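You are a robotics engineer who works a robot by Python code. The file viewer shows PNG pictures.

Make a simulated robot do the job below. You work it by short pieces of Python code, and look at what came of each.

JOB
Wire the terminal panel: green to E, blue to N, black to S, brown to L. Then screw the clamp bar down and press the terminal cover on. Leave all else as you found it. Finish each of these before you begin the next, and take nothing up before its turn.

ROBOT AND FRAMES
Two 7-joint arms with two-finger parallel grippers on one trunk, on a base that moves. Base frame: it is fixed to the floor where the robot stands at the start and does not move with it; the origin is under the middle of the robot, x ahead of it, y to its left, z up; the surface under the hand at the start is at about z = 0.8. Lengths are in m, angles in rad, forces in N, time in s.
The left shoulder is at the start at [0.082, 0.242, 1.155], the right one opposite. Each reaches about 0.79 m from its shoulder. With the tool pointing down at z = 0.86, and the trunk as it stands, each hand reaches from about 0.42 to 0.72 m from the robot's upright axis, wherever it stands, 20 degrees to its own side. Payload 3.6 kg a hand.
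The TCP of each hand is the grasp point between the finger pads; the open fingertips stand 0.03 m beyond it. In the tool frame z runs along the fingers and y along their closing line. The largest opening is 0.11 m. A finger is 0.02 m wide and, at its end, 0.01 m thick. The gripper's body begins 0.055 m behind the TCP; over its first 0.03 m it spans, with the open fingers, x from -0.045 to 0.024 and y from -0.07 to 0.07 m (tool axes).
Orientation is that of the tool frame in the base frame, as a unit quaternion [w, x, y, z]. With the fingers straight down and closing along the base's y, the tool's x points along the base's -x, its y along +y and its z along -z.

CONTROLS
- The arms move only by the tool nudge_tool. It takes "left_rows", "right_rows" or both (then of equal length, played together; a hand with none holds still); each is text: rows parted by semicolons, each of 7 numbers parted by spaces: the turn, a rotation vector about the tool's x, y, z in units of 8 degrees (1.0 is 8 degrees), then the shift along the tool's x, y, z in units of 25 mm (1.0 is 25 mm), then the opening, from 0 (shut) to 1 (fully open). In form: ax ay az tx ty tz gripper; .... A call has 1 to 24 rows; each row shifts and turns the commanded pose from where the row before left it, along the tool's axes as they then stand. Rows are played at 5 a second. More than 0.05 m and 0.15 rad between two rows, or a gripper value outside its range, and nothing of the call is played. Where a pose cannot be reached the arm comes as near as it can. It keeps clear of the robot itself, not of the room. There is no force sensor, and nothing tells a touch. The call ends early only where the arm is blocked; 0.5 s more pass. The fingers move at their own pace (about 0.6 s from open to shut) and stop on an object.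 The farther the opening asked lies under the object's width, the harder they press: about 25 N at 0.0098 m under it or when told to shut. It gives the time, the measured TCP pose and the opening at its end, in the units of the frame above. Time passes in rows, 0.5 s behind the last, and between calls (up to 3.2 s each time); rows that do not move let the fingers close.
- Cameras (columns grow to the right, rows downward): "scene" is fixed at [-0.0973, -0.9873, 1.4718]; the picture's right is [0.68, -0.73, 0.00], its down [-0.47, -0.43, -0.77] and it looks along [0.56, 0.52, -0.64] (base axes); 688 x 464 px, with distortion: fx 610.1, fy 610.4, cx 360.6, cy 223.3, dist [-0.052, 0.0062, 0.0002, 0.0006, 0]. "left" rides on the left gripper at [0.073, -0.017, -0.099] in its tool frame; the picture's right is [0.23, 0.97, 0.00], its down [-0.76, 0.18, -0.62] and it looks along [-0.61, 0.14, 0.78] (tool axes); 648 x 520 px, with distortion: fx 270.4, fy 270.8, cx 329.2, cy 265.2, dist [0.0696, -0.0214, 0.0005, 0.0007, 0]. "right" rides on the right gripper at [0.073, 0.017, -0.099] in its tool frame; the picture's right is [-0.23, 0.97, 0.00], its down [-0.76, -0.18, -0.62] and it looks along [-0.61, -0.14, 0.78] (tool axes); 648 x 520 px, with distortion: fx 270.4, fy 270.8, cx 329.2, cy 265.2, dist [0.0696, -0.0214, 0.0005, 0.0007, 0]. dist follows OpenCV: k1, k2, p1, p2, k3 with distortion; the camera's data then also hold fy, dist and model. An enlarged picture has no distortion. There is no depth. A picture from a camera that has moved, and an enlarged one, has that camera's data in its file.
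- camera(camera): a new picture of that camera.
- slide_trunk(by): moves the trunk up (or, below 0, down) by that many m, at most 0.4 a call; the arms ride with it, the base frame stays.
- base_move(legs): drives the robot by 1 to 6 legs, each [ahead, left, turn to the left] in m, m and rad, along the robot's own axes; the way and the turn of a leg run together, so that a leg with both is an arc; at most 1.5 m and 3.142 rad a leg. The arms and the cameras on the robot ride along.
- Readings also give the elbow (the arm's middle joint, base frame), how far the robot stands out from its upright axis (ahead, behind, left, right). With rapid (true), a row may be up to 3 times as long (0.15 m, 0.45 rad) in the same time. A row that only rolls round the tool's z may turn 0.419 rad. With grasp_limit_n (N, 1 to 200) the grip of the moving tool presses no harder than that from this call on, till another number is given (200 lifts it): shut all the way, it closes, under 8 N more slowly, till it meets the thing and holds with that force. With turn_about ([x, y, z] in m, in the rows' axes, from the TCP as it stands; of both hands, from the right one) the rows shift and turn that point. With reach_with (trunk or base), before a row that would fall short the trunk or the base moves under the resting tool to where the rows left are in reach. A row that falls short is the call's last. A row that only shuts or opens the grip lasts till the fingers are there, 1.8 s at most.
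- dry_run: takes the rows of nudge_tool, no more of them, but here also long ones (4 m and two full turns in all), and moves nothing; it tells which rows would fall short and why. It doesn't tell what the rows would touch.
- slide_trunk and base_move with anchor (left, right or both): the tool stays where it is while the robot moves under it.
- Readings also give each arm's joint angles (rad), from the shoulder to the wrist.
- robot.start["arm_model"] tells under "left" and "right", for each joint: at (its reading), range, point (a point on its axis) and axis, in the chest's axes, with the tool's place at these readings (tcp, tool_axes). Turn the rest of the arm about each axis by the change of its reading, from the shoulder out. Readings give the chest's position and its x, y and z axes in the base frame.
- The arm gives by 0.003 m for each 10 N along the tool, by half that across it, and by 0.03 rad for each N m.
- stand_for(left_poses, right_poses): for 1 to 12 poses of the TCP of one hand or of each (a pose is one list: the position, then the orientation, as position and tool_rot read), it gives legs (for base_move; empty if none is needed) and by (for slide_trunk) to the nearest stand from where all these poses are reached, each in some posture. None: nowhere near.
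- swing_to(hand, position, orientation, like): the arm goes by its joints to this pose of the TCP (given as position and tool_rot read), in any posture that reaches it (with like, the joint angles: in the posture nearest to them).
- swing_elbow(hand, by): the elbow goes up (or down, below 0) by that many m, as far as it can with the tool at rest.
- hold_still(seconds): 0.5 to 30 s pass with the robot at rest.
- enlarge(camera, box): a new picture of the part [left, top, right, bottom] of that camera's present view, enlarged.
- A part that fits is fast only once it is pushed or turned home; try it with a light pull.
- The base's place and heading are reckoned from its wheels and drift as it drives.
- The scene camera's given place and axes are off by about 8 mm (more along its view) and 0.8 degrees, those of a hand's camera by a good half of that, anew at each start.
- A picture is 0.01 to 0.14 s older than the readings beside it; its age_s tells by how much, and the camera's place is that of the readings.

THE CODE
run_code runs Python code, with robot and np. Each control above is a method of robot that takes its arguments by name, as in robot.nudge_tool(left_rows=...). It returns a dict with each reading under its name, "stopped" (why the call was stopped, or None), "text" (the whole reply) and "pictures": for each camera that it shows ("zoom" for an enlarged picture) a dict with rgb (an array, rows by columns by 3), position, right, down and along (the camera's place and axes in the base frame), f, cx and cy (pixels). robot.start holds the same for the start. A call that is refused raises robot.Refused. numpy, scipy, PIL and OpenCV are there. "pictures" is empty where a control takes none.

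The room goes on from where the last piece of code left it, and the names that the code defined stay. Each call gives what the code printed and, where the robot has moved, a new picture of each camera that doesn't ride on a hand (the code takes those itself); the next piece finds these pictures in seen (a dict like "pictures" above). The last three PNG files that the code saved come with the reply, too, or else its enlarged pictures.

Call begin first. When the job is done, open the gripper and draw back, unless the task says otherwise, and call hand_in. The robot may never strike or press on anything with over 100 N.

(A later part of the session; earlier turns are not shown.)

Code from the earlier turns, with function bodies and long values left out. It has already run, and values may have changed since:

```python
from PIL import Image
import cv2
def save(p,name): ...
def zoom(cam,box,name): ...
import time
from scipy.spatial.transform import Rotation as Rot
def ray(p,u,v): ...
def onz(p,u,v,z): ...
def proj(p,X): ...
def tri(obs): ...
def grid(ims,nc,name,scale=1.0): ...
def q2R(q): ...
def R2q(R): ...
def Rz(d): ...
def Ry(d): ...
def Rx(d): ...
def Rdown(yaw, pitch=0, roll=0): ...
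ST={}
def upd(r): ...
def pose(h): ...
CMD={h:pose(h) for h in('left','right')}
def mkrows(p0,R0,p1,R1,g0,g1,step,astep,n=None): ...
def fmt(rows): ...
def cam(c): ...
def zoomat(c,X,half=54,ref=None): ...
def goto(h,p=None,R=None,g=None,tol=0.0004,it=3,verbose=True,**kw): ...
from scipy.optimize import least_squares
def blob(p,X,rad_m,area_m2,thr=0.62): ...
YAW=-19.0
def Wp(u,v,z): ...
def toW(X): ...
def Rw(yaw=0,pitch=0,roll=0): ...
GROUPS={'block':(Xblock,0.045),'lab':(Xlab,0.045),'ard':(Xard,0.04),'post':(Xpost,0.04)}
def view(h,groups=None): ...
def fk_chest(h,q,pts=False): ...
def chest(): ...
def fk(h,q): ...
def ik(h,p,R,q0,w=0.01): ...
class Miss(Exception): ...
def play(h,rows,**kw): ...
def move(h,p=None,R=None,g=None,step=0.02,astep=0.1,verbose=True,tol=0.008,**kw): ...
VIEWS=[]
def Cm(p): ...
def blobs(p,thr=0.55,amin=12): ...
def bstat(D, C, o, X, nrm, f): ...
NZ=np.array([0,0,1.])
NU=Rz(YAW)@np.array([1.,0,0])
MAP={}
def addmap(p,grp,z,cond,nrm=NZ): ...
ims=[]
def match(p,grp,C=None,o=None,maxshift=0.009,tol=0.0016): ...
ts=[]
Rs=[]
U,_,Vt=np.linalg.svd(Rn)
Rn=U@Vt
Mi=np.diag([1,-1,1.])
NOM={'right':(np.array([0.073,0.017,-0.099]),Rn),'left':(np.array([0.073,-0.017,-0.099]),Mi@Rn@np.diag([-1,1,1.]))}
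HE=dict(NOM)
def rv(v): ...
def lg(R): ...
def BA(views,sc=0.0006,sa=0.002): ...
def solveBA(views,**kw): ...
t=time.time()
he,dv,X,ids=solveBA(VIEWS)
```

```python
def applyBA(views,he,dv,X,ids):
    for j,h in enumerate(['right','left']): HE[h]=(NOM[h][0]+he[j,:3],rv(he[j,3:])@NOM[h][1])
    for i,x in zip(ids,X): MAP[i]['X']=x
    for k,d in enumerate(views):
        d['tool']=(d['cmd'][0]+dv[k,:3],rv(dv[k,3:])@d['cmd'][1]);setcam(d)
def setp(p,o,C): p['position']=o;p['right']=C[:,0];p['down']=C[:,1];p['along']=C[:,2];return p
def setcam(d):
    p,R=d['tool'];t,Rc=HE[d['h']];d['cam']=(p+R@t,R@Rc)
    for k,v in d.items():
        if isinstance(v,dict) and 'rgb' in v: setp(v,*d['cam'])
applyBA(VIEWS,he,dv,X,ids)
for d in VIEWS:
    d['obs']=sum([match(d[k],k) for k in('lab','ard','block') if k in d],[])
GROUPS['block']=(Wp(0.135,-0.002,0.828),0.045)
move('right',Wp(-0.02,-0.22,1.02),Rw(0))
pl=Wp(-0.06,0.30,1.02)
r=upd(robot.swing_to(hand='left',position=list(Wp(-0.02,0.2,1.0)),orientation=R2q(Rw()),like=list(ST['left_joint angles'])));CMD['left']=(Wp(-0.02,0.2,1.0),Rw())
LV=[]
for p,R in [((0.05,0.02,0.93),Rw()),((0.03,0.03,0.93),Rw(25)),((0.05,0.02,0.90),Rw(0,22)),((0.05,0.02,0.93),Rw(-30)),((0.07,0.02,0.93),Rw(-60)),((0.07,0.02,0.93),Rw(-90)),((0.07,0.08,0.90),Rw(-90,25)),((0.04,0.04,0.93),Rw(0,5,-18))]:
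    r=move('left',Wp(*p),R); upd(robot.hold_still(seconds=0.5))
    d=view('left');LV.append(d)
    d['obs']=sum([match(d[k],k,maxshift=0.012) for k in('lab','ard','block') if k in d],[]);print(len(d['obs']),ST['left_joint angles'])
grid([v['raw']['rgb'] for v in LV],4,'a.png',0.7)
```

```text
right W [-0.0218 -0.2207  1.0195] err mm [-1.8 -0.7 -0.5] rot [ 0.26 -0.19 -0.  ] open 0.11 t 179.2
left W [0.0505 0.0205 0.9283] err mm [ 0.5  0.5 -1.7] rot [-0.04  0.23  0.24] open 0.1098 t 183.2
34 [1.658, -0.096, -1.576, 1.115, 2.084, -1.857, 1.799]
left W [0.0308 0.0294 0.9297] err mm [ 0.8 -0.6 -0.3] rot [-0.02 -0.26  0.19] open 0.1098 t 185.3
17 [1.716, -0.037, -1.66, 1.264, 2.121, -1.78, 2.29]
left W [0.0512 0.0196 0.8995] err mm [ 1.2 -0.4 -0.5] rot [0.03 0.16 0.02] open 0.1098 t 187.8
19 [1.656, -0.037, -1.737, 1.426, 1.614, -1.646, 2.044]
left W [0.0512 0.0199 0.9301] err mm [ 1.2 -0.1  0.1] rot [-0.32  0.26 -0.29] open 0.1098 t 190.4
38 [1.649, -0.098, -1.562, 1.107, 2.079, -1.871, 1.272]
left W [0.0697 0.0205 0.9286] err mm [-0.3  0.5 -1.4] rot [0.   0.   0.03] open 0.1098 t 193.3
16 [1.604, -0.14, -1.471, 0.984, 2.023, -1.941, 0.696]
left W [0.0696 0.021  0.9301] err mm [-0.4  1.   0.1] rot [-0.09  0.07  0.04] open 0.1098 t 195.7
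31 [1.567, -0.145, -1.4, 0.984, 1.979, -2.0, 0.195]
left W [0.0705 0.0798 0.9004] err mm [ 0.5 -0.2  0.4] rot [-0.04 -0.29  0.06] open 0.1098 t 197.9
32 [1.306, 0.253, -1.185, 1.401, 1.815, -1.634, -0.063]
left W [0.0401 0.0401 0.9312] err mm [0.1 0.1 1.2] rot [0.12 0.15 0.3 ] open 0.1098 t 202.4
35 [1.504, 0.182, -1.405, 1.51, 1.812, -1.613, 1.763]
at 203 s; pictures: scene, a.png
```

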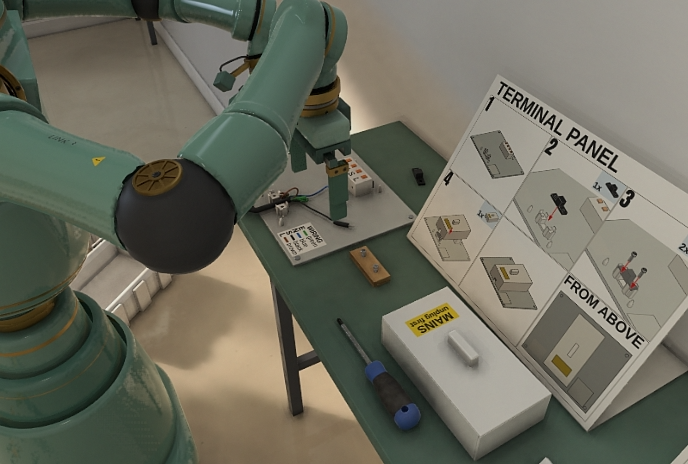

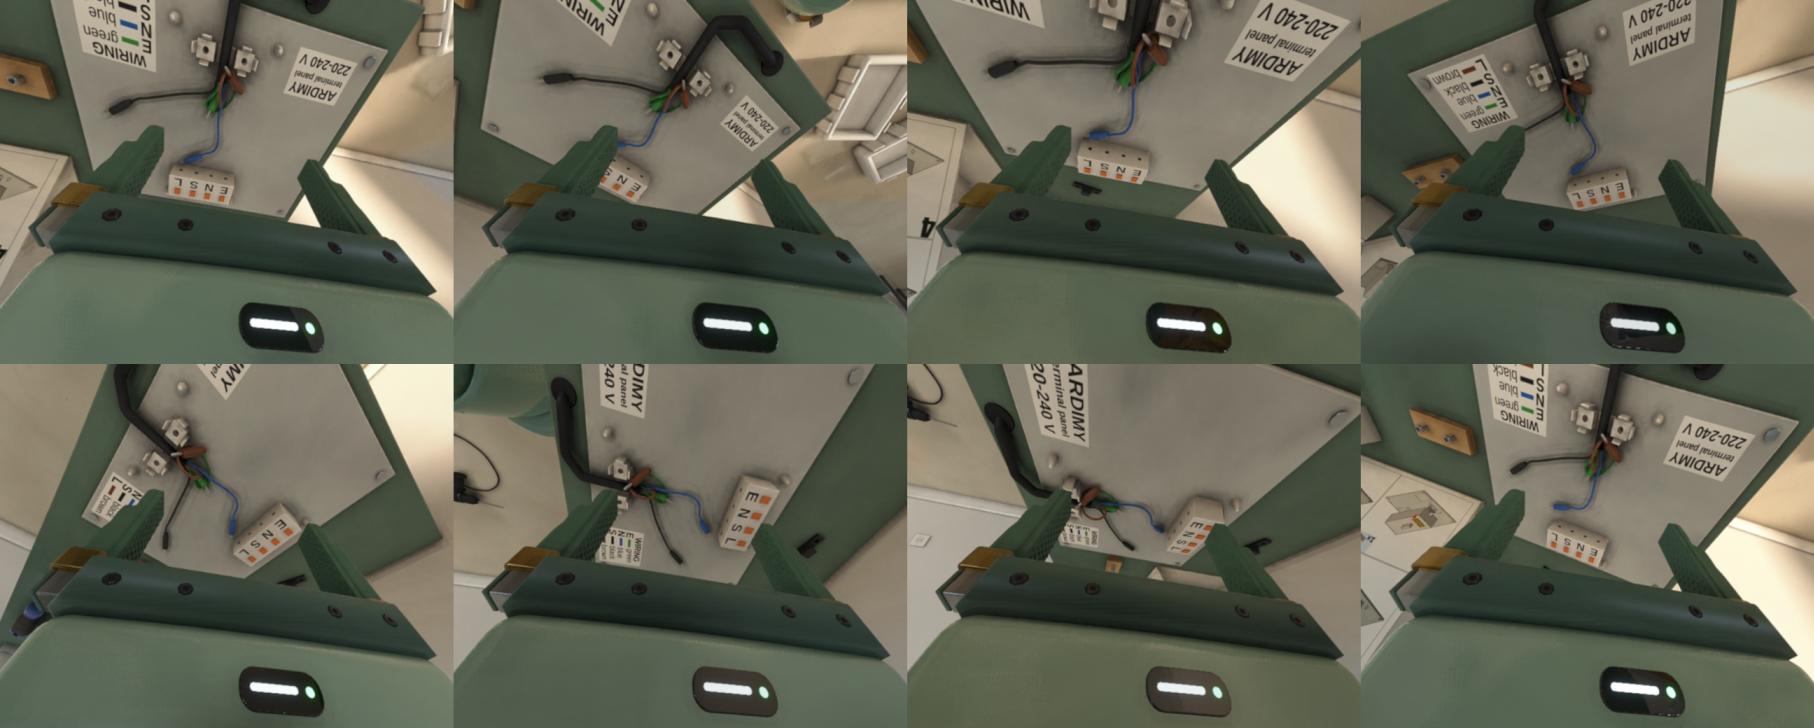

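```python
ALL=VIEWS+LV
he,dv,X,ids=solveBA(ALL);applyBA(ALL,he,dv,X,ids)
for d in ALL: d['obs']=sum([match(d[k],k,tol=0.0008) for k in('lab','ard','block') if k in d],[])
he,dv,X,ids=solveBA(ALL);applyBA(ALL,he,dv,X,ids)
print((dv*1000).round(1))
for i in (0,30,31,45,48,53,55,56,57): print(i,toW(MAP[i]['X']))
print(HE)
move('left',Wp(0.05,0.2,0.95),Rw(-90,20))
move('right',Wp(-0.05,-0.36,1.05),Rw(0))
```

```text
cost 87.01640499432852 1584 he [[ 4.3528 -2.2663 -2.5715  1.5934  2.8101  5.2608]
 [-2.8654 -5.2781 -2.4693 -2.472   7.6005 -2.1292]] sd [0.4253 0.366  0.8822 1.0909 0.9975 1.9899 0.4463 0.3679 0.8721 1.0469
 1.0063 2.0129]
cost 87.37805160358684 1586 he [[ 4.3459 -2.2639 -2.572   1.5911  2.8132  5.3085]
 [-2.8762 -5.2767 -2.4705 -2.4793  7.6138 -2.0874]] sd [0.4253 0.3659 0.8822 1.0908 0.9976 1.9894 0.4462 0.3678 0.872  1.0467
 1.0062 2.0125]
[[-1.5 -0.2 -0.   2.6 -1.1  1.7]
 [-0.3 -0.1  0.1  2.4 -1.2  1.7]
 [ 0.2 -0.1 -0.8 -1.1 -0.4 -1. ]
 [ 0.4 -0.8  0.1 -3.2  1.6  0. ]
 [-0.5  0.5  0.6  2.2  1.5 -2.2]
 [-0.5  0.3 -0.4 -0.6  1.3 -2.3]
 [-0.  -0.5  0.4 -1.4  1.3  2.4]
 [ 0.1 -0.9 -0.9  1.4 -3.6  4. ]
 [-0.4 -0.7 -0.2 -0.8  2.2 -5.2]
 [ 0.3 -0.7 -0.   3.1  1.  -2.8]
 [-0.4 -0.1  0.6  0.6  0.3  2.4]
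 [-0.9 -0.5  0.8  0.9  3.1  1.6]
 [ 0.1  0.8 -1.  -1.8  0.4  0. ]
 [ 0.6 -0.6  0.2 -0.7 -1.5 -0.2]
 [ 0.2 -0.6 -0.7  0.8  1.3  1.8]
 [ 0.9 -0.1 -0.6 -2.3  1.7 -3. ]
 [-0.4  0.5 -0.5  0.8  0.3 -0.7]
 [-0.1  0.3  0.3 -1.2  1.1  0.5]
 [ 0.5 -0.1  0.6  0.5 -3.   1.1]
 [ 0.1 -0.1  1.4  1.3 -0.5  2.3]]
0 [-0.0283 -0.0729  0.8063]
30 [ 0.0203 -0.1177  0.8064]
31 [-0.0169  0.1184  0.8066]
45 [0.0077 0.0736 0.8066]
48 [0.1377 0.0281 0.8363]
53 [0.1283 0.0273 0.822 ]
55 [0.1282 0.0074 0.822 ]
56 [ 0.1281 -0.0124  0.822 ]
57 [ 0.1281 -0.0323  0.822 ]
{'right': (array([ 0.0773,  0.0147, -0.1016]), array([[-0.2327, -0.7628, -0.6034],
       [ 0.9726, -0.1811, -0.1461],
       [ 0.0022, -0.6208,  0.784 ]])), 'left': (array([ 0.0701, -0.0223, -0.1015]), array([[ 0.2295, -0.7663, -0.6001],
       [ 0.9733,  0.1781,  0.1449],
       [-0.0042, -0.6173,  0.7867]]))}
left W [0.0512 0.1991 0.9491] err mm [ 1.2 -0.9 -0.9] rot [-0.14 -0.05  0.07] open 0.1098 t 209.9
right W [-0.0514 -0.3607  1.0497] err mm [-1.4 -0.7 -0.3] rot [-0.11 -0.02 -0.11] open 0.11 t 212.0
at 212 s; pictures: scene
```

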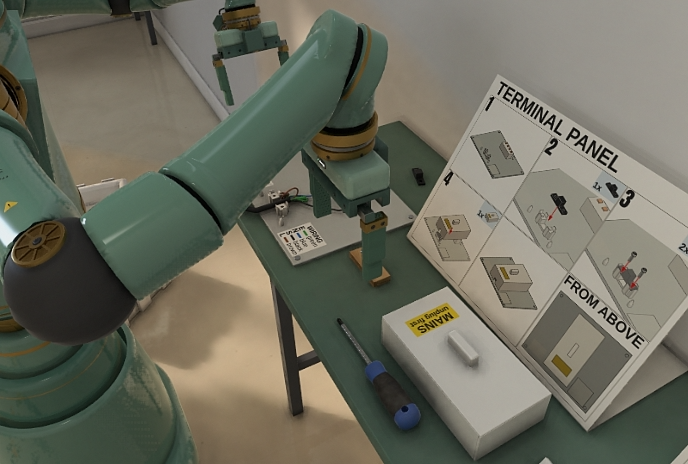

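```python
def loc(h,groups=('lab','ard','block'),verbose=True):
    d=view(h,groups);d['tool']=CMD[h]
    pm,Rm=pose(h)
    if np.linalg.norm(pm-CMD[h][0])>0.004: d['tool']=(pm,Rm)
    pri=d['tool'];setcam(d);t,Rc=HE[h]
    for it in range(2):
        d['obs']=sum([match(d[k],k,maxshift=0.005 if it==0 else 0.0015,tol=0.0012 if it==0 else 0.0006) for k in groups if k in d],[])
        if not d['obs']: break
        X=np.array([MAP[i]['X'] for i,_ in d['obs']]);U=np.array([u for _,u in d['obs']])
        def f(x):
            R=rv(x[3:])@pri[1];c=(X-(pri[0]+x[:3]+R@t))@(R@Rc)
            e=(c[:,:2]/c[:,2:]-U).ravel()/0.0004
            return np.r_[np.sign(e)*np.sqrt(2*np.log1p(e*e/2)),x[:3]/0.001,x[3:]/0.004]
        s=least_squares(f,np.zeros(6),x_scale=0.001);x=s.x
        d['tool']=(pri[0]+x[:3],rv(x[3:])@pri[1]);setcam(d)
    d['dev']=(d['tool'][0]-CMD[h][0])@Rz(YAW)
    if verbose: print('loc',h,len(d['obs']),'tool W',toW(d['tool'][0]),'dev mm',(d['dev']*1000).round(2),'deg',(np.degrees(lg(d['tool'][1]@CMD[h][1].T))@Rz(YAW)).round(2))
    return d
def zm(d,X,half=54):
    return setp(zoomat(d['h'],X,half,d['raw']),*d['cam'])
def onW(p,u,v,z): return toW(onz(p,u,v,z))
move('right',Wp(0.04,-0.33,0.99),Rw(0))
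d=loc('right');D_tools=d
save(d['raw'],'a.png')
a=zm(d,np.array([0.425,-0.515,0.815]));b=zm(d,np.array([0.314,-0.564,0.81]));c=zm(d,np.array([0.27,-0.70,0.81]),130);e=zm(d,np.array([0.36,-0.74,0.85]),150)
d.update(a=a,b=b,c=c,e=e)
grid([a['rgb'],b['rgb'],c['rgb'],e['rgb']],2,'b.png')
```

```text
right W [ 0.0385 -0.3305  0.9914] err mm [-1.5 -0.5  1.4] rot [-0.11 -0.02 -0.  ] open 0.11 t 217.4
loc right 8 tool W [ 0.0396 -0.3285  0.9895] dev mm [-0.44  1.51 -0.48] deg [-0.    0.03 -0.01]
at 218 s; pictures: scene, a.png, b.png
```

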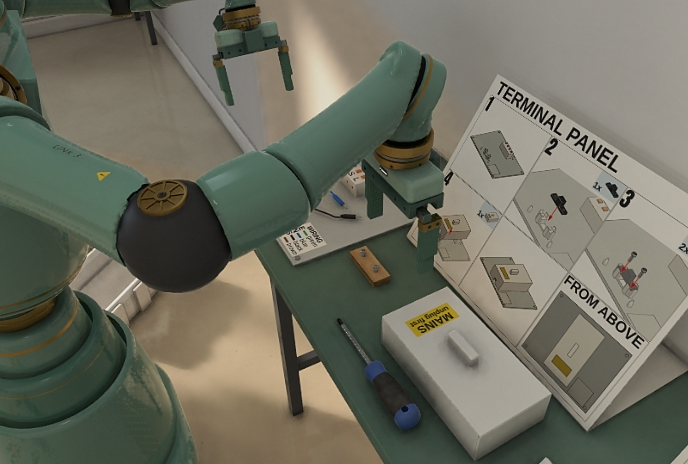

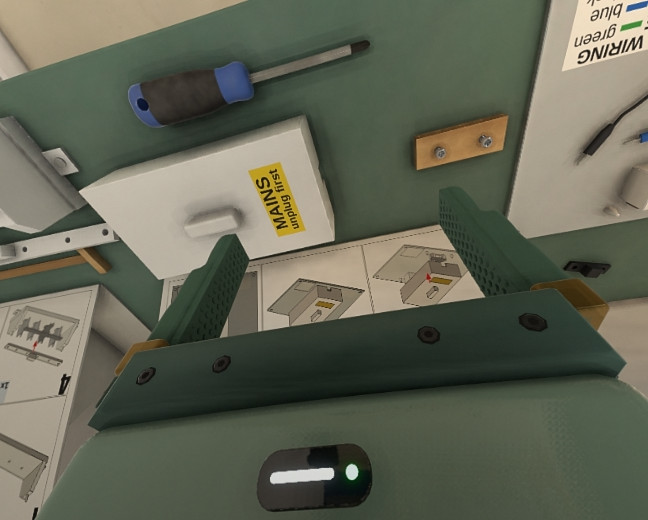

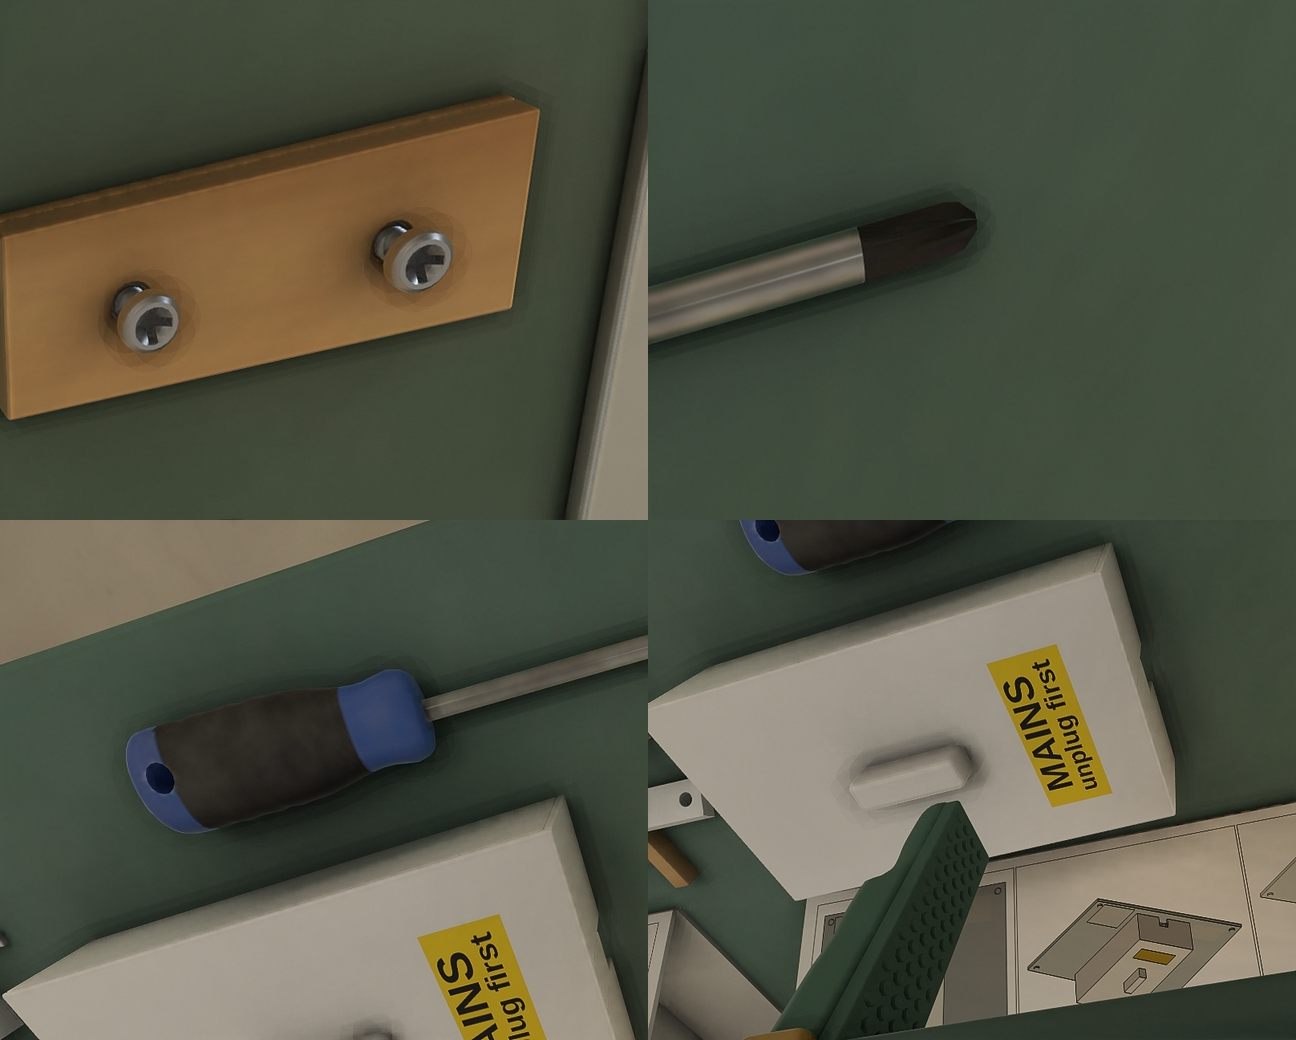

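```python
move('right',Wp(0.0,-0.1,0.99),Rw(0),g=0.16)
move('right',Wp(0.085,0.0,0.885),Rw(0))
move('left',Wp(0.05,0.15,0.87),Rw(-90,35))
dR=loc('right');dL=loc('left')
Xg=Wp(0.04,0,0.812)
a=zm(dR,Xg,70);b=zm(dL,Xg,60)
grid([dR['raw']['rgb'],dL['raw']['rgb'],a['rgb'],b['rgb']],2,'a.png')
```

```text
right W [-0.0009 -0.0985  0.9899] err mm [-0.9  1.5 -0.1] rot [-0.23 -0.04 -0.  ] open 0.0179 t 224.0
right W [0.0849 0.0001 0.8845] err mm [-0.1  0.1 -0.5] rot [-0.02  0.11 -0.  ] open 0.0179 t 226.3
left W [0.0501 0.1493 0.8698] err mm [ 0.1 -0.7 -0.2] rot [ 0.32 -0.18 -0.13] open 0.1098 t 227.8
loc right 20 tool W [0.0845 0.0009 0.8856] dev mm [-0.55  0.89  0.56] deg [ 0.08 -0.04 -0.04]
loc left 20 tool W [0.051  0.1497 0.8701] dev mm [ 1.03 -0.32  0.14] deg [-0.13  0.12 -0.1 ]
at 228 s; pictures: scene, a.png
```

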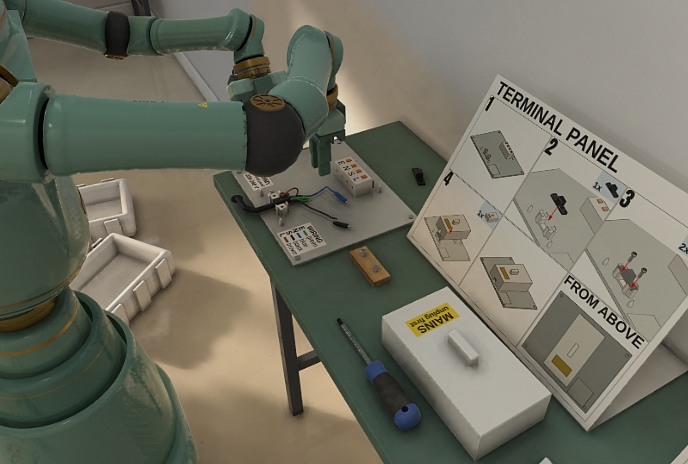

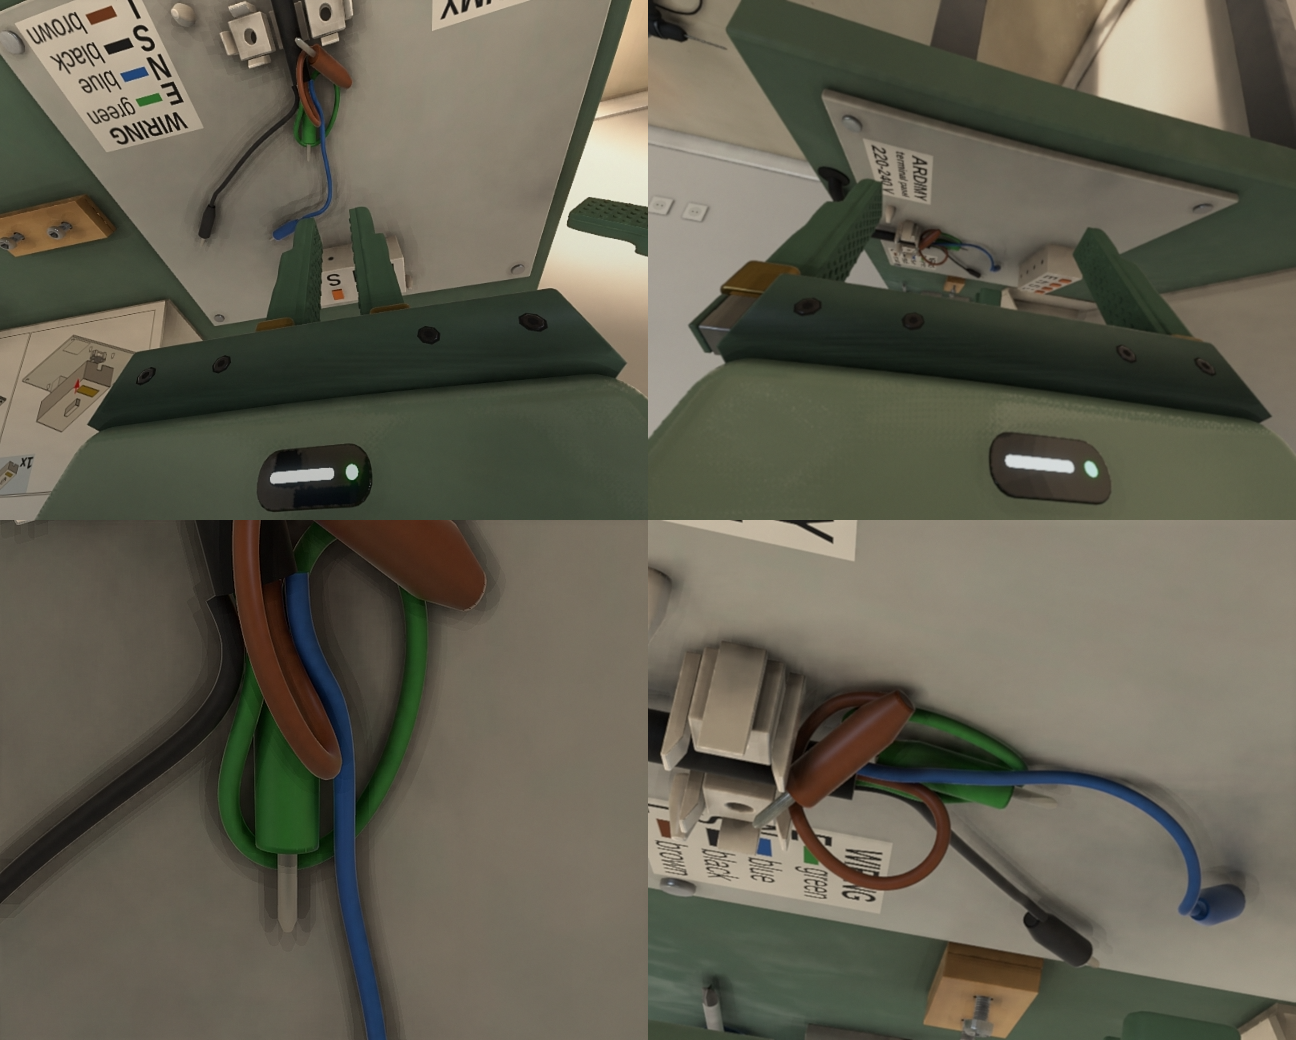

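```python
ims=[]
for i in range(8):
    robot.hold_still(seconds=0.7)
    ims.append(robot.enlarge(camera='right',box=[160,20,420,260])['pictures']['zoom']['rgb'])
grid(ims,4,'a.png',0.7)
move('right',Wp(0.09,0.0,0.90),Rw(-35,0))
d1=loc('right');a=zm(d1,Wp(0.03,0,0.812),60)
move('right',Wp(0.10,0.0,0.90),Rw(0,-15))
d2=loc('right');b=zm(d2,Wp(0.03,0,0.812),60)
move('right',Wp(0.10,0.0,0.90),Rw(0,0))
grid([a['rgb'],b['rgb']],2,'b.png')
```

```text
right W [ 0.0892 -0.0003  0.9006] err mm [-0.8 -0.3  0.6] rot [ 0.13  0.1  -0.1 ] open 0.0179 t 239.9
loc right 23 tool W [0.0892 0.0001 0.9001] dev mm [-0.78  0.14  0.15] deg [ 0.02  0.11 -0.2 ]
right W [0.0986 0.0005 0.9014] err mm [-1.4  0.5  1.4] rot [0.16 0.4  0.4 ] open 0.0179 t 241.9
loc right 26 tool W [0.0993 0.0014 0.8999] dev mm [-0.73  1.44 -0.07] deg [0.01 0.21 0.16]
right W [0.0999 0.0009 0.9007] err mm [-0.1  0.9  0.7] rot [-0.23 -0.04 -0.  ] open 0.0179 t 243.3
at 243 s; pictures: scene, a.png, b.png
```

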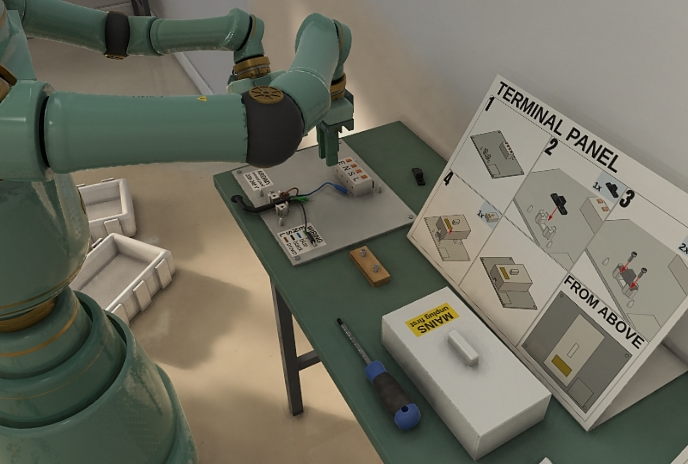

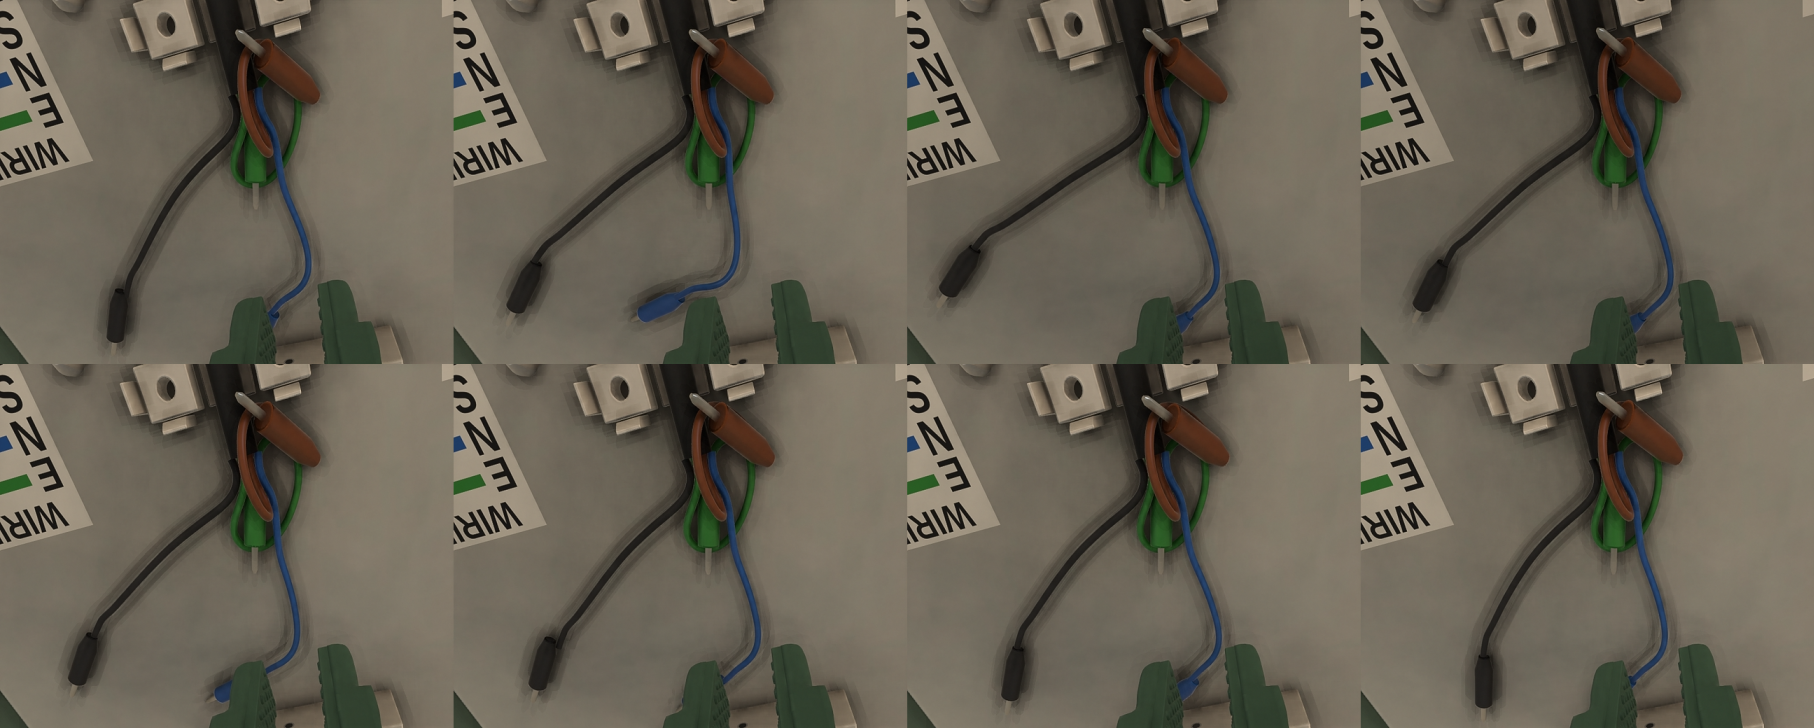

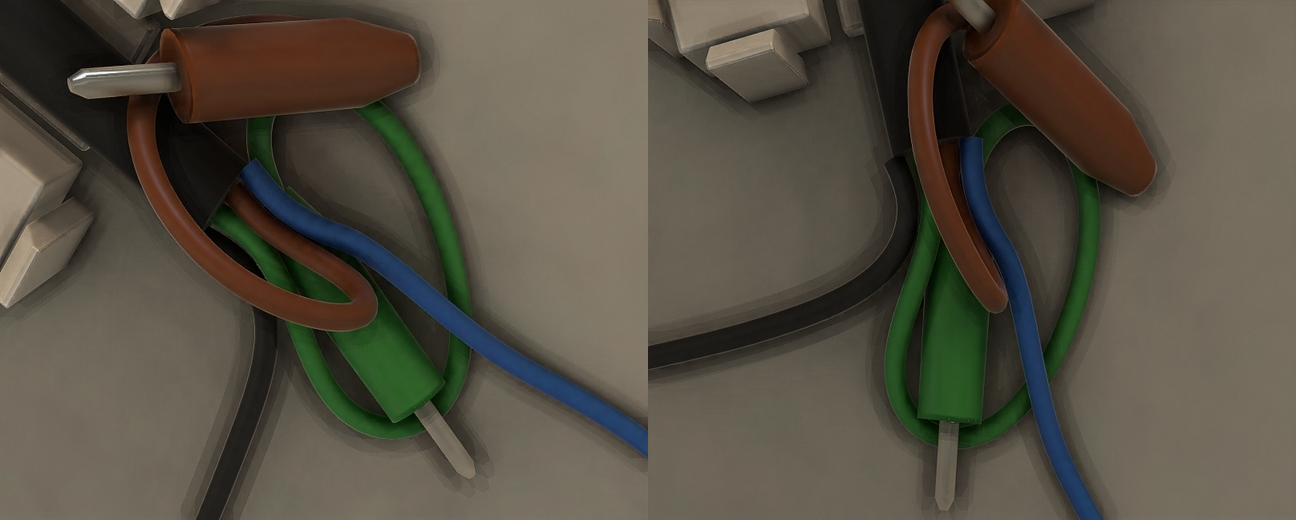

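```python
def triW(obs):
    X,e=tri(obs);return toW(X),(e*1000).round(2)
for n,u1,u2 in [('g tip',(473,476),(297,510)),('g front',(416,398),(301,418)),('blue root',(251,167),(324,139)),('brown rear',(420,56),(494,184)),('brown loop',(366,312),(348,303))]:
    print(n,*triW([(a,*u1),(b,*u2)]))
print('sleeve dia',np.linalg.norm(onz(b,270,410,0.814)-onz(b,333,413,0.814)),'pin',np.linalg.norm(onz(b,289,470,0.814)-onz(b,308,470,0.814)))
for n,u in[('blue',(378,340)),('blue',(392,410)),('blue',(415,470)),('loopR',(247,370)),('loopF',(300,440)),('loopL',(440,260)),('black',(240,260))]: print(n,onW(b,*u,0.811))
d=loc('right');dl=loc('left')
pt,Rt=d['tool']
f=zm(d,pt+Rt@np.array([0,0,0.022]),54)
g=zm(dl,pt+Rt@np.array([0,0,0.01]),54)
def overlay(p,pts,col=(255,0,0),r=3,im=None,lines=False):
    im=p['rgb'].copy() if im is None else im
    uv=np.atleast_2d(proj(p,np.array(pts)))
    for x in uv: cv2.circle(im,(int(round(x[0])),int(round(x[1]))),r,col,-1)
    if lines:
        cv2.polylines(im,[np.round(uv).astype(np.int32)],False,col,1)
    return im
w=ST['right_opening']/2
pts=[pt+Rt@np.array([x,y,z]) for x in(-0.01,0.01) for y in(-w,w) for z in(0.03,0.02,0.01,0)]
Image.fromarray(overlay(f,pts)).save('a.png')
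save(dl['raw'],'b.png')
```

```text
g tip [ 0.0586 -0.0113  0.8064] [0.4 0.4]
g front [ 0.0475 -0.008   0.8065] [0.22 0.22]
blue root [0.0187 0.0031 0.8152] [0.24 0.24]
brown rear [0.0264 0.022  0.8035] [0.09 0.09]
brown loop [0.0369 0.0025 0.8265] [0.01 0.01]
sleeve dia 0.008081125867172464 pin 0.002474053713861121
blue [0.0407 0.0042 0.811 ]
blue [0.049  0.0041 0.811 ]
blue [0.0567 0.0055 0.811 ]
loopR [ 0.0403 -0.013   0.811 ]
loopF [ 0.0499 -0.0084  0.811 ]
loopL [0.0337 0.0137 0.811 ]
black [ 0.028  -0.0107  0.811 ]
loc right 16 tool W [0.0994 0.0007 0.9008] dev mm [-0.56  0.65  0.83] deg [-0.08  0.07  0.06]
loc left 21 tool W [0.051  0.1496 0.8702] dev mm [ 1.   -0.37  0.21] deg [-0.13  0.12 -0.08]
at 247 s; pictures: a.png, b.png
```

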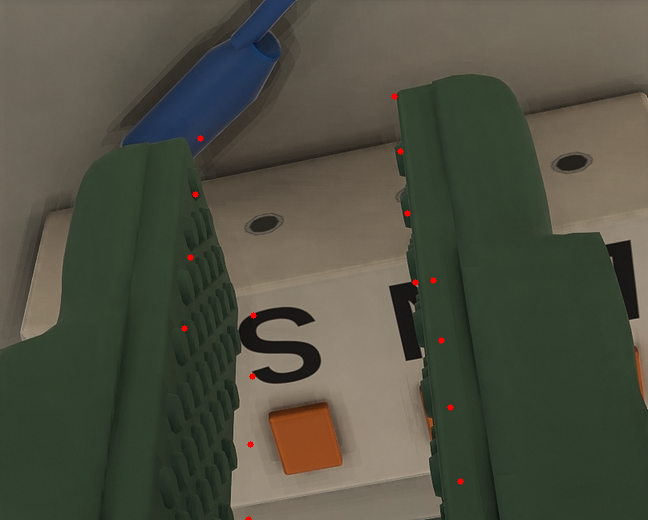

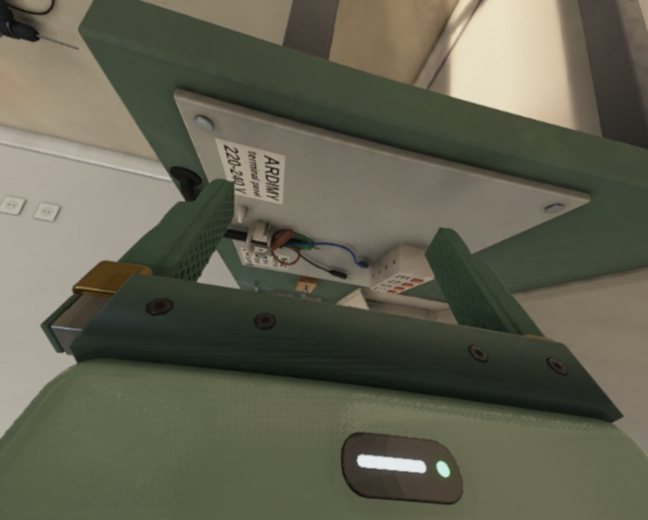

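```python
def show(ps,name,nc=2,scale=1.0,ticks=True):
    ims=[]
    for p in ps:
        im=(p['rgb'] if isinstance(p,dict) else p).copy()
        if ticks:
            for x in range(0,im.shape[1],50):
                cv2.line(im,(x,0),(x,6),(255,255,0),1)
                if x%100==0: cv2.putText(im,str(x),(x+2,16),0,0.4,(255,255,0),1)
            for y in range(0,im.shape[0],50):
                cv2.line(im,(0,y),(6,y),(255,255,0),1)
                if y%100==0: cv2.putText(im,str(y),(8,y+4),0,0.4,(255,255,0),1)
        ims.append(im)
    grid(ims,nc,name,scale)
move('left',Wp(0.05,0.10,0.86),Rw(-90,30))
move('right',Wp(0.08,-0.03,0.90),Rw(0,0))
d=loc('right');dl=loc('left')
a=zm(d,Wp(0.03,0,0.812),54);b=zm(dl,Wp(0.03,0,0.812),54)
show([a,b],'a.png')
```

```text
left W [0.0495 0.1004 0.86  ] err mm [-0.5  0.4  0. ] rot [-0.2  -0.26 -0.06] open 0.1098 t 251.3
right W [ 0.0791 -0.0288  0.8989] err mm [-0.9  1.2 -1.1] rot [-0.13  0.09 -0.  ] open 0.0179 t 252.1
loc right 23 tool W [ 0.0802 -0.028   0.8989] dev mm [ 0.16  2.   -1.07] deg [-0.04  0.03  0.06]
loc left 28 tool W [0.0497 0.0997 0.8609] dev mm [-0.3  -0.32  0.86] deg [-0.29 -0.25 -0.17]
at 253 s; pictures: scene, a.png
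```

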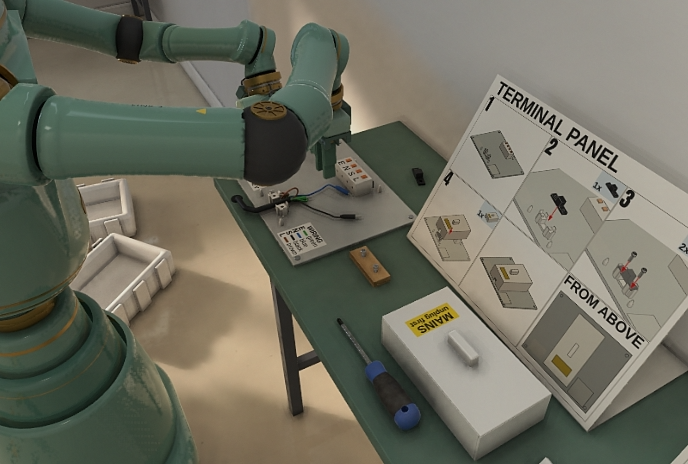

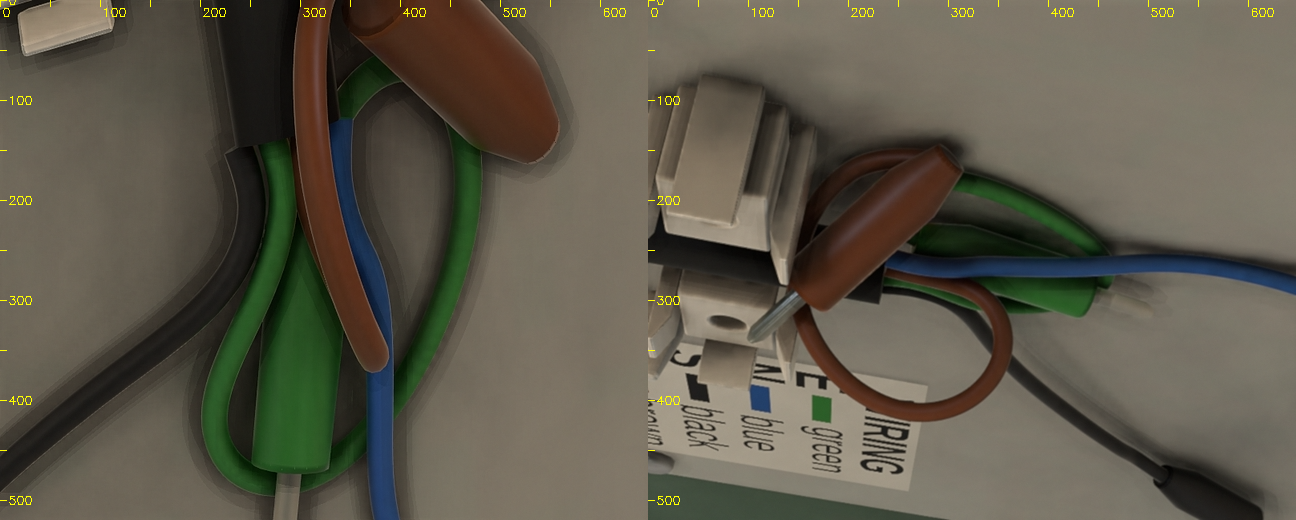

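```python
for n,u1,u2 in [('g front',(291,463),(447,294)),('blue root',(341,120),(243,259)),('brown rear',(541,148),(304,157)),('brown loop front',(373,355),(355,345)),('green root',(274,141),(238,283))]:
    print(n,*triW([(a,*u1),(b,*u2)]))
def planeX(p,u,v,X0,n):
    o,dd=ray(p,u,v);return o+dd*((X0-o)@n)/(dd@n)
NV=Rz(YAW)@np.array([0,1.,0])
print('tip',toW(planeX(b,503,311,Wp(0,-0.0105,0),NV)))
print('rear',toW(planeX(b,265,240,Wp(0,-0.001,0),NV)))
print('brown top',toW(planeX(b,270,412,Wp(0,-0.001,0),NV)))
for u in [(350,267),(450,266),(520,263),(620,278)]: print('blue',toW(planeX(b,*u,Wp(0,0.0025,0),NV)))
for u in [(380,380),(380,450),(385,515)]: print('blue',onW(a,*u,0.811))
```

```text
g front [ 0.0485 -0.0062  0.8105] [0.46 0.46]
blue root [0.0191 0.0031 0.8154] [0.02 0.02]
brown rear [0.0257 0.0222 0.8084] [0.64 0.64]
brown loop front [0.0367 0.0024 0.825 ] [0.35 0.35]
green root [ 0.019  -0.0033  0.8163] [0.17 0.17]
tip [ 0.0582 -0.0105  0.8097]
rear [ 0.0215 -0.001   0.8099]
brown top [ 0.0265 -0.001   0.8356]
blue [0.0339 0.0025 0.8134]
blue [0.048  0.0025 0.8103]
blue [0.058  0.0025 0.8078]
blue [0.0729 0.0025 0.8071]
blue [0.0423 0.004  0.811 ]
blue [0.0488 0.0031 0.811 ]
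blue [0.0554 0.0027 0.811 ]
at 253 s; pictures: none, as the robot has not moved
```

```python
move('left',Wp(0.06,0.22,0.88),Rw(-90,30))
move('right',Wp(0.075,0.05,0.90),Rw(0),g=0.0)
move('right',Wp(0.075,0.05,0.845))
for z in (0.841,0.839,0.838,0.837,0.836,0.835,0.834):
    move('right',Wp(0.075,0.05,z),verbose=False);d=loc('right')
    if d['dev'][2]>0.0022: break
dl=loc('left');b=zm(dl,Wp(0.075,0.05,0.81),54)
move('right',Wp(0.075,0.05,0.87))
show([d['raw'],b],'a.png')
```

```text
left W [0.0609 0.221  0.8792] err mm [ 0.9  1.  -0.8] rot [-0.16 -0.01 -0.13] open 0.1098 t 257.7
right W [0.076  0.0511 0.9008] err mm [1.  1.1 0.8] rot [-0.15  0.21  0.11] open 0.0002 t 259.1
right W [0.0751 0.0505 0.8455] err mm [0.1 0.5 0.5] rot [-0.04  0.23  0.11] open 0.0002 t 260.1
loc right 8 tool W [0.0744 0.0513 0.8423] dev mm [-0.55  1.26  1.26] deg [-0.03  0.03  0.08]
loc right 8 tool W [0.0749 0.0505 0.84  ] dev mm [-0.1   0.47  0.96] deg [-0.02  0.03  0.08]
loc right 8 tool W [0.0746 0.0509 0.8395] dev mm [-0.41  0.92  1.5 ] deg [-0.05 -0.01  0.04]
loc right 8 tool W [0.0751 0.051  0.8388] dev mm [0.13 0.99 1.79] deg [-0.06  0.04  0.07]
loc right 8 tool W [0.0742 0.0507 0.8371] dev mm [-0.81  0.74  1.12] deg [-0.05  0.02  0.06]
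loc right 8 tool W [0.0747 0.0506 0.8366] dev mm [-0.34  0.65  1.62] deg [-0.05  0.03  0.06]
loc right 8 tool W [0.0742 0.0507 0.8366] dev mm [-0.81  0.72  2.6 ] deg [-0.07 -0.    0.05]
loc left 14 tool W [0.0608 0.219  0.8797] dev mm [ 0.76 -0.99 -0.34] deg [ 0.    0.15 -0.1 ]
right W [0.0732 0.0497 0.8705] err mm [-1.8 -0.3  0.5] rot [-0.13  0.09  0.11] open 0.0002 t 265.6
at 266 s; pictures: scene, a.png
```

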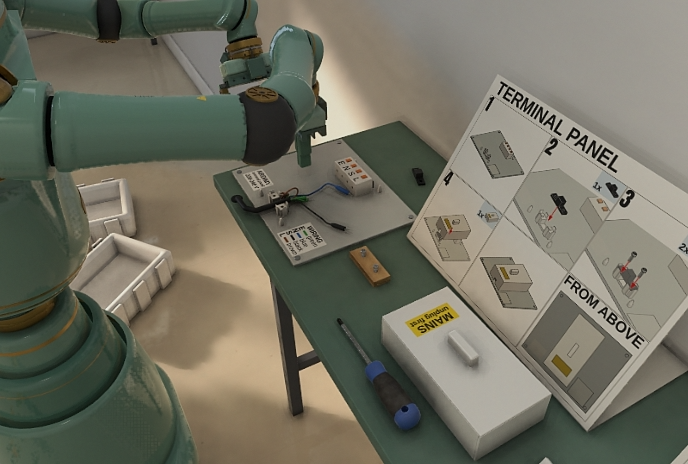

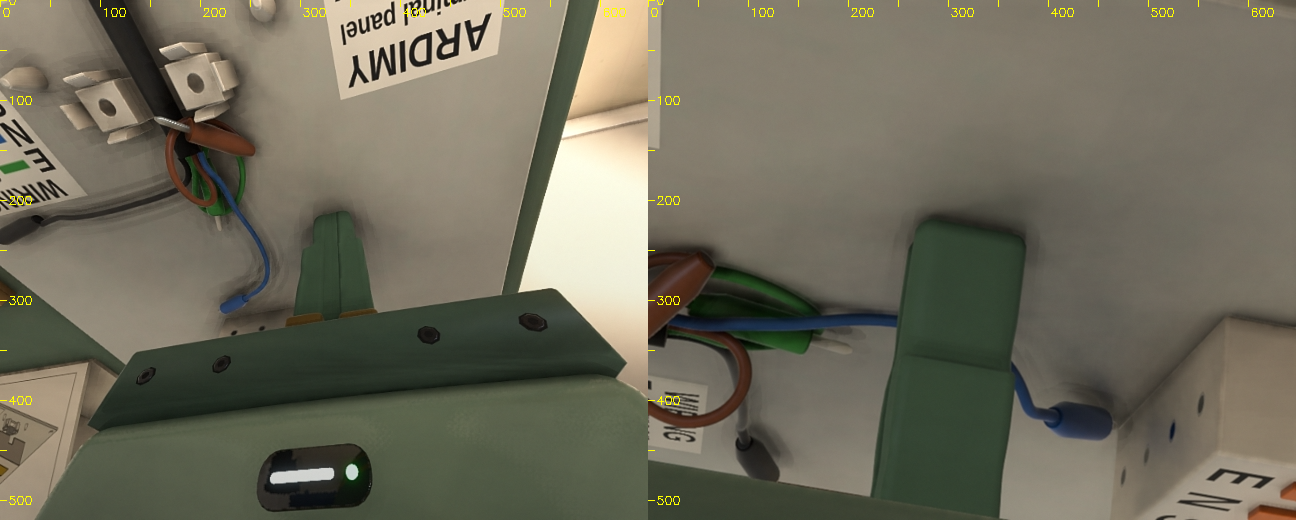

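```python
move('right',Wp(0.083,-0.022,0.875))
d=loc('right');a=d['raw']
move('right',Wp(0.083,-0.022,0.845))
move('right',Wp(0.083,-0.022,0.8365),step=0.004)
d=loc('right');b=d['raw']
move('right',Wp(0.083,0.02,0.8365),step=0.006)
c=cam('right')
move('right',Wp(0.065,0.055,0.8365),Rw(25),step=0.006)
e=cam('right')
show([a,b,c,e],'a.png')
```

```text
right W [ 0.0825 -0.023   0.876 ] err mm [-0.5 -1.   1. ] rot [0.09 0.13 0.11] open 0.0002 t 270.0
loc right 21 tool W [ 0.0819 -0.0209  0.876 ] dev mm [-1.05  1.06  1.01] deg [0.05 0.1  0.07]
right W [ 0.0829 -0.0226  0.8462] err mm [-0.1 -0.6  1.2] rot [-0.15  0.21  0.13] open 0.0002 t 271.1
right W [ 0.0815 -0.0221  0.8377] err mm [-1.5 -0.1  1.2] rot [-0.15  0.21  0.13] open 0.0002 t 272.1
loc right 17 tool W [ 0.082  -0.0209  0.8382] dev mm [-1.    1.14  1.7 ] deg [-0.07  0.1   0.05]
right W [0.082  0.02   0.8373] err mm [-1.  -0.   0.8] rot [-0.15  0.21  0.13] open 0.0002 t 274.1
right W [0.0649 0.0552 0.8388] err mm [-0.1  0.2  2.3] rot [0.17 0.19 0.19] open 0.0002 t 276.0
at 276 s; pictures: scene, a.png
```

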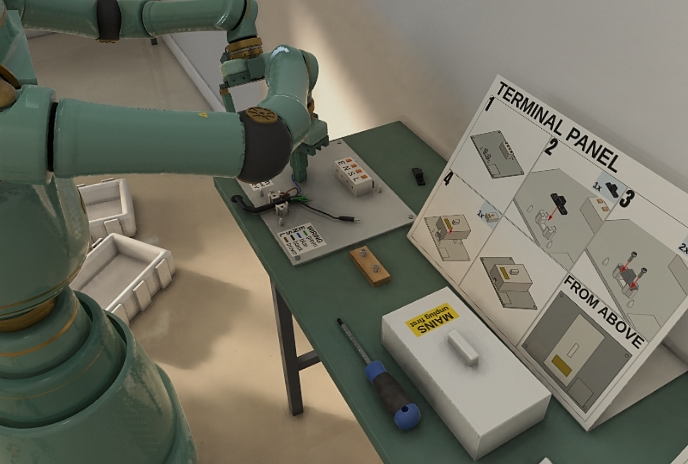

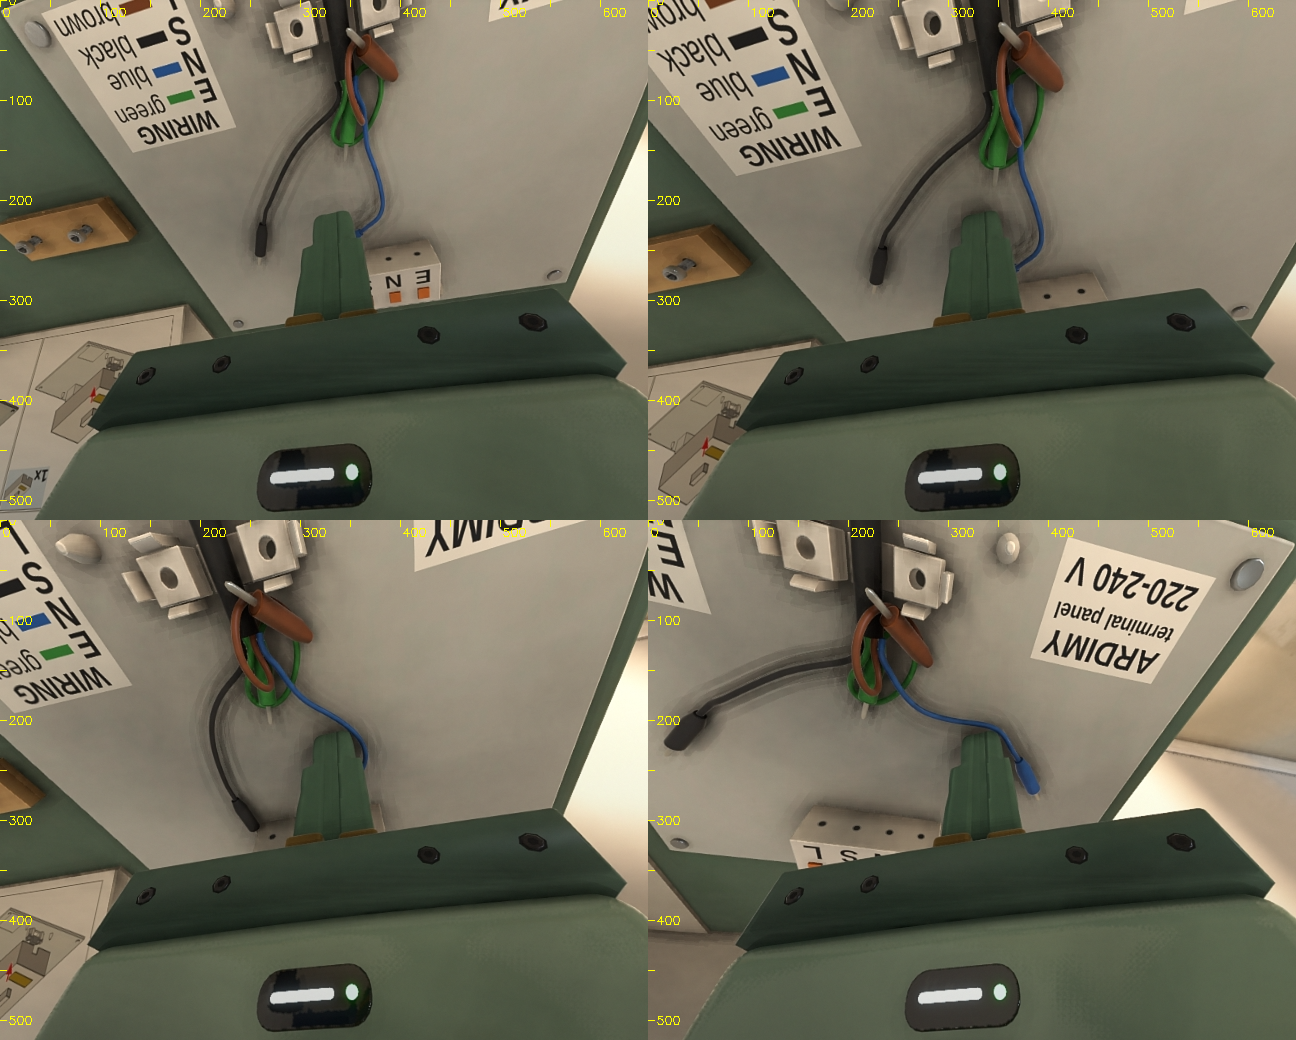

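```python
move('right',Wp(0.05,0.068,0.8365),Rw(40),step=0.006)
move('right',Wp(0.056,0.060,0.875),step=0.02)
move('right',Wp(0.0635,-0.0115,0.865),Rw(-13),g=0.085)
move('right',Wp(0.0635,-0.0115,0.848))
d=loc('right');dl=loc('left')
a=zm(d,Wp(0.05,-0.008,0.812),54);b=zm(dl,Wp(0.05,-0.008,0.812),54)
def fingerpts(d,z=0.03):
    pt,Rt=d['tool'];w=ST[d['h']+'_opening']/2
    return [[pt+Rt@np.array([x,s*y,z]) for x,y in[(-0.01,w),(0.01,w),(0.01,w+0.009),(-0.01,w+0.009),(-0.01,w)]] for s in(-1,1)]
def footprint(p,d,z,im=None):
    im=p['rgb'].copy() if im is None else im
    for F in fingerpts(d):
        F=np.array(F);F[:,2]=z;overlay(p,F,(255,0,0),1,im,True)
    return im
show([footprint(a,d,0.81),footprint(b,d,0.81),d['raw']],'a.png')
```

```text
right W [0.0486 0.0686 0.8375] err mm [-1.4  0.6  1. ] rot [ 0.09  0.31 -0.27] open 0.0002 t 280.4
right W [0.0539 0.0603 0.8767] err mm [-2.1  0.3  1.7] rot [0.1  0.06 0.2 ] open 0.0002 t 281.3
right W [ 0.0625 -0.0124  0.8657] err mm [-1.  -0.9  0.7] rot [ 0.23 -0.1  -0.16] open 0.01 t 283.6
right W [ 0.0628 -0.0113  0.849 ] err mm [-0.7  0.2  1. ] rot [ 0.12 -0.11 -0.16] open 0.01 t 284.2
loc right 21 tool W [ 0.0627 -0.0107  0.849 ] dev mm [-0.76  0.75  0.97] deg [ 0.2  -0.07 -0.2 ]
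loc left 14 tool W [0.0607 0.2188 0.8796] dev mm [ 0.69 -1.25 -0.36] deg [-0.02  0.13 -0.1 ]
at 285 s; pictures: scene, a.png
```

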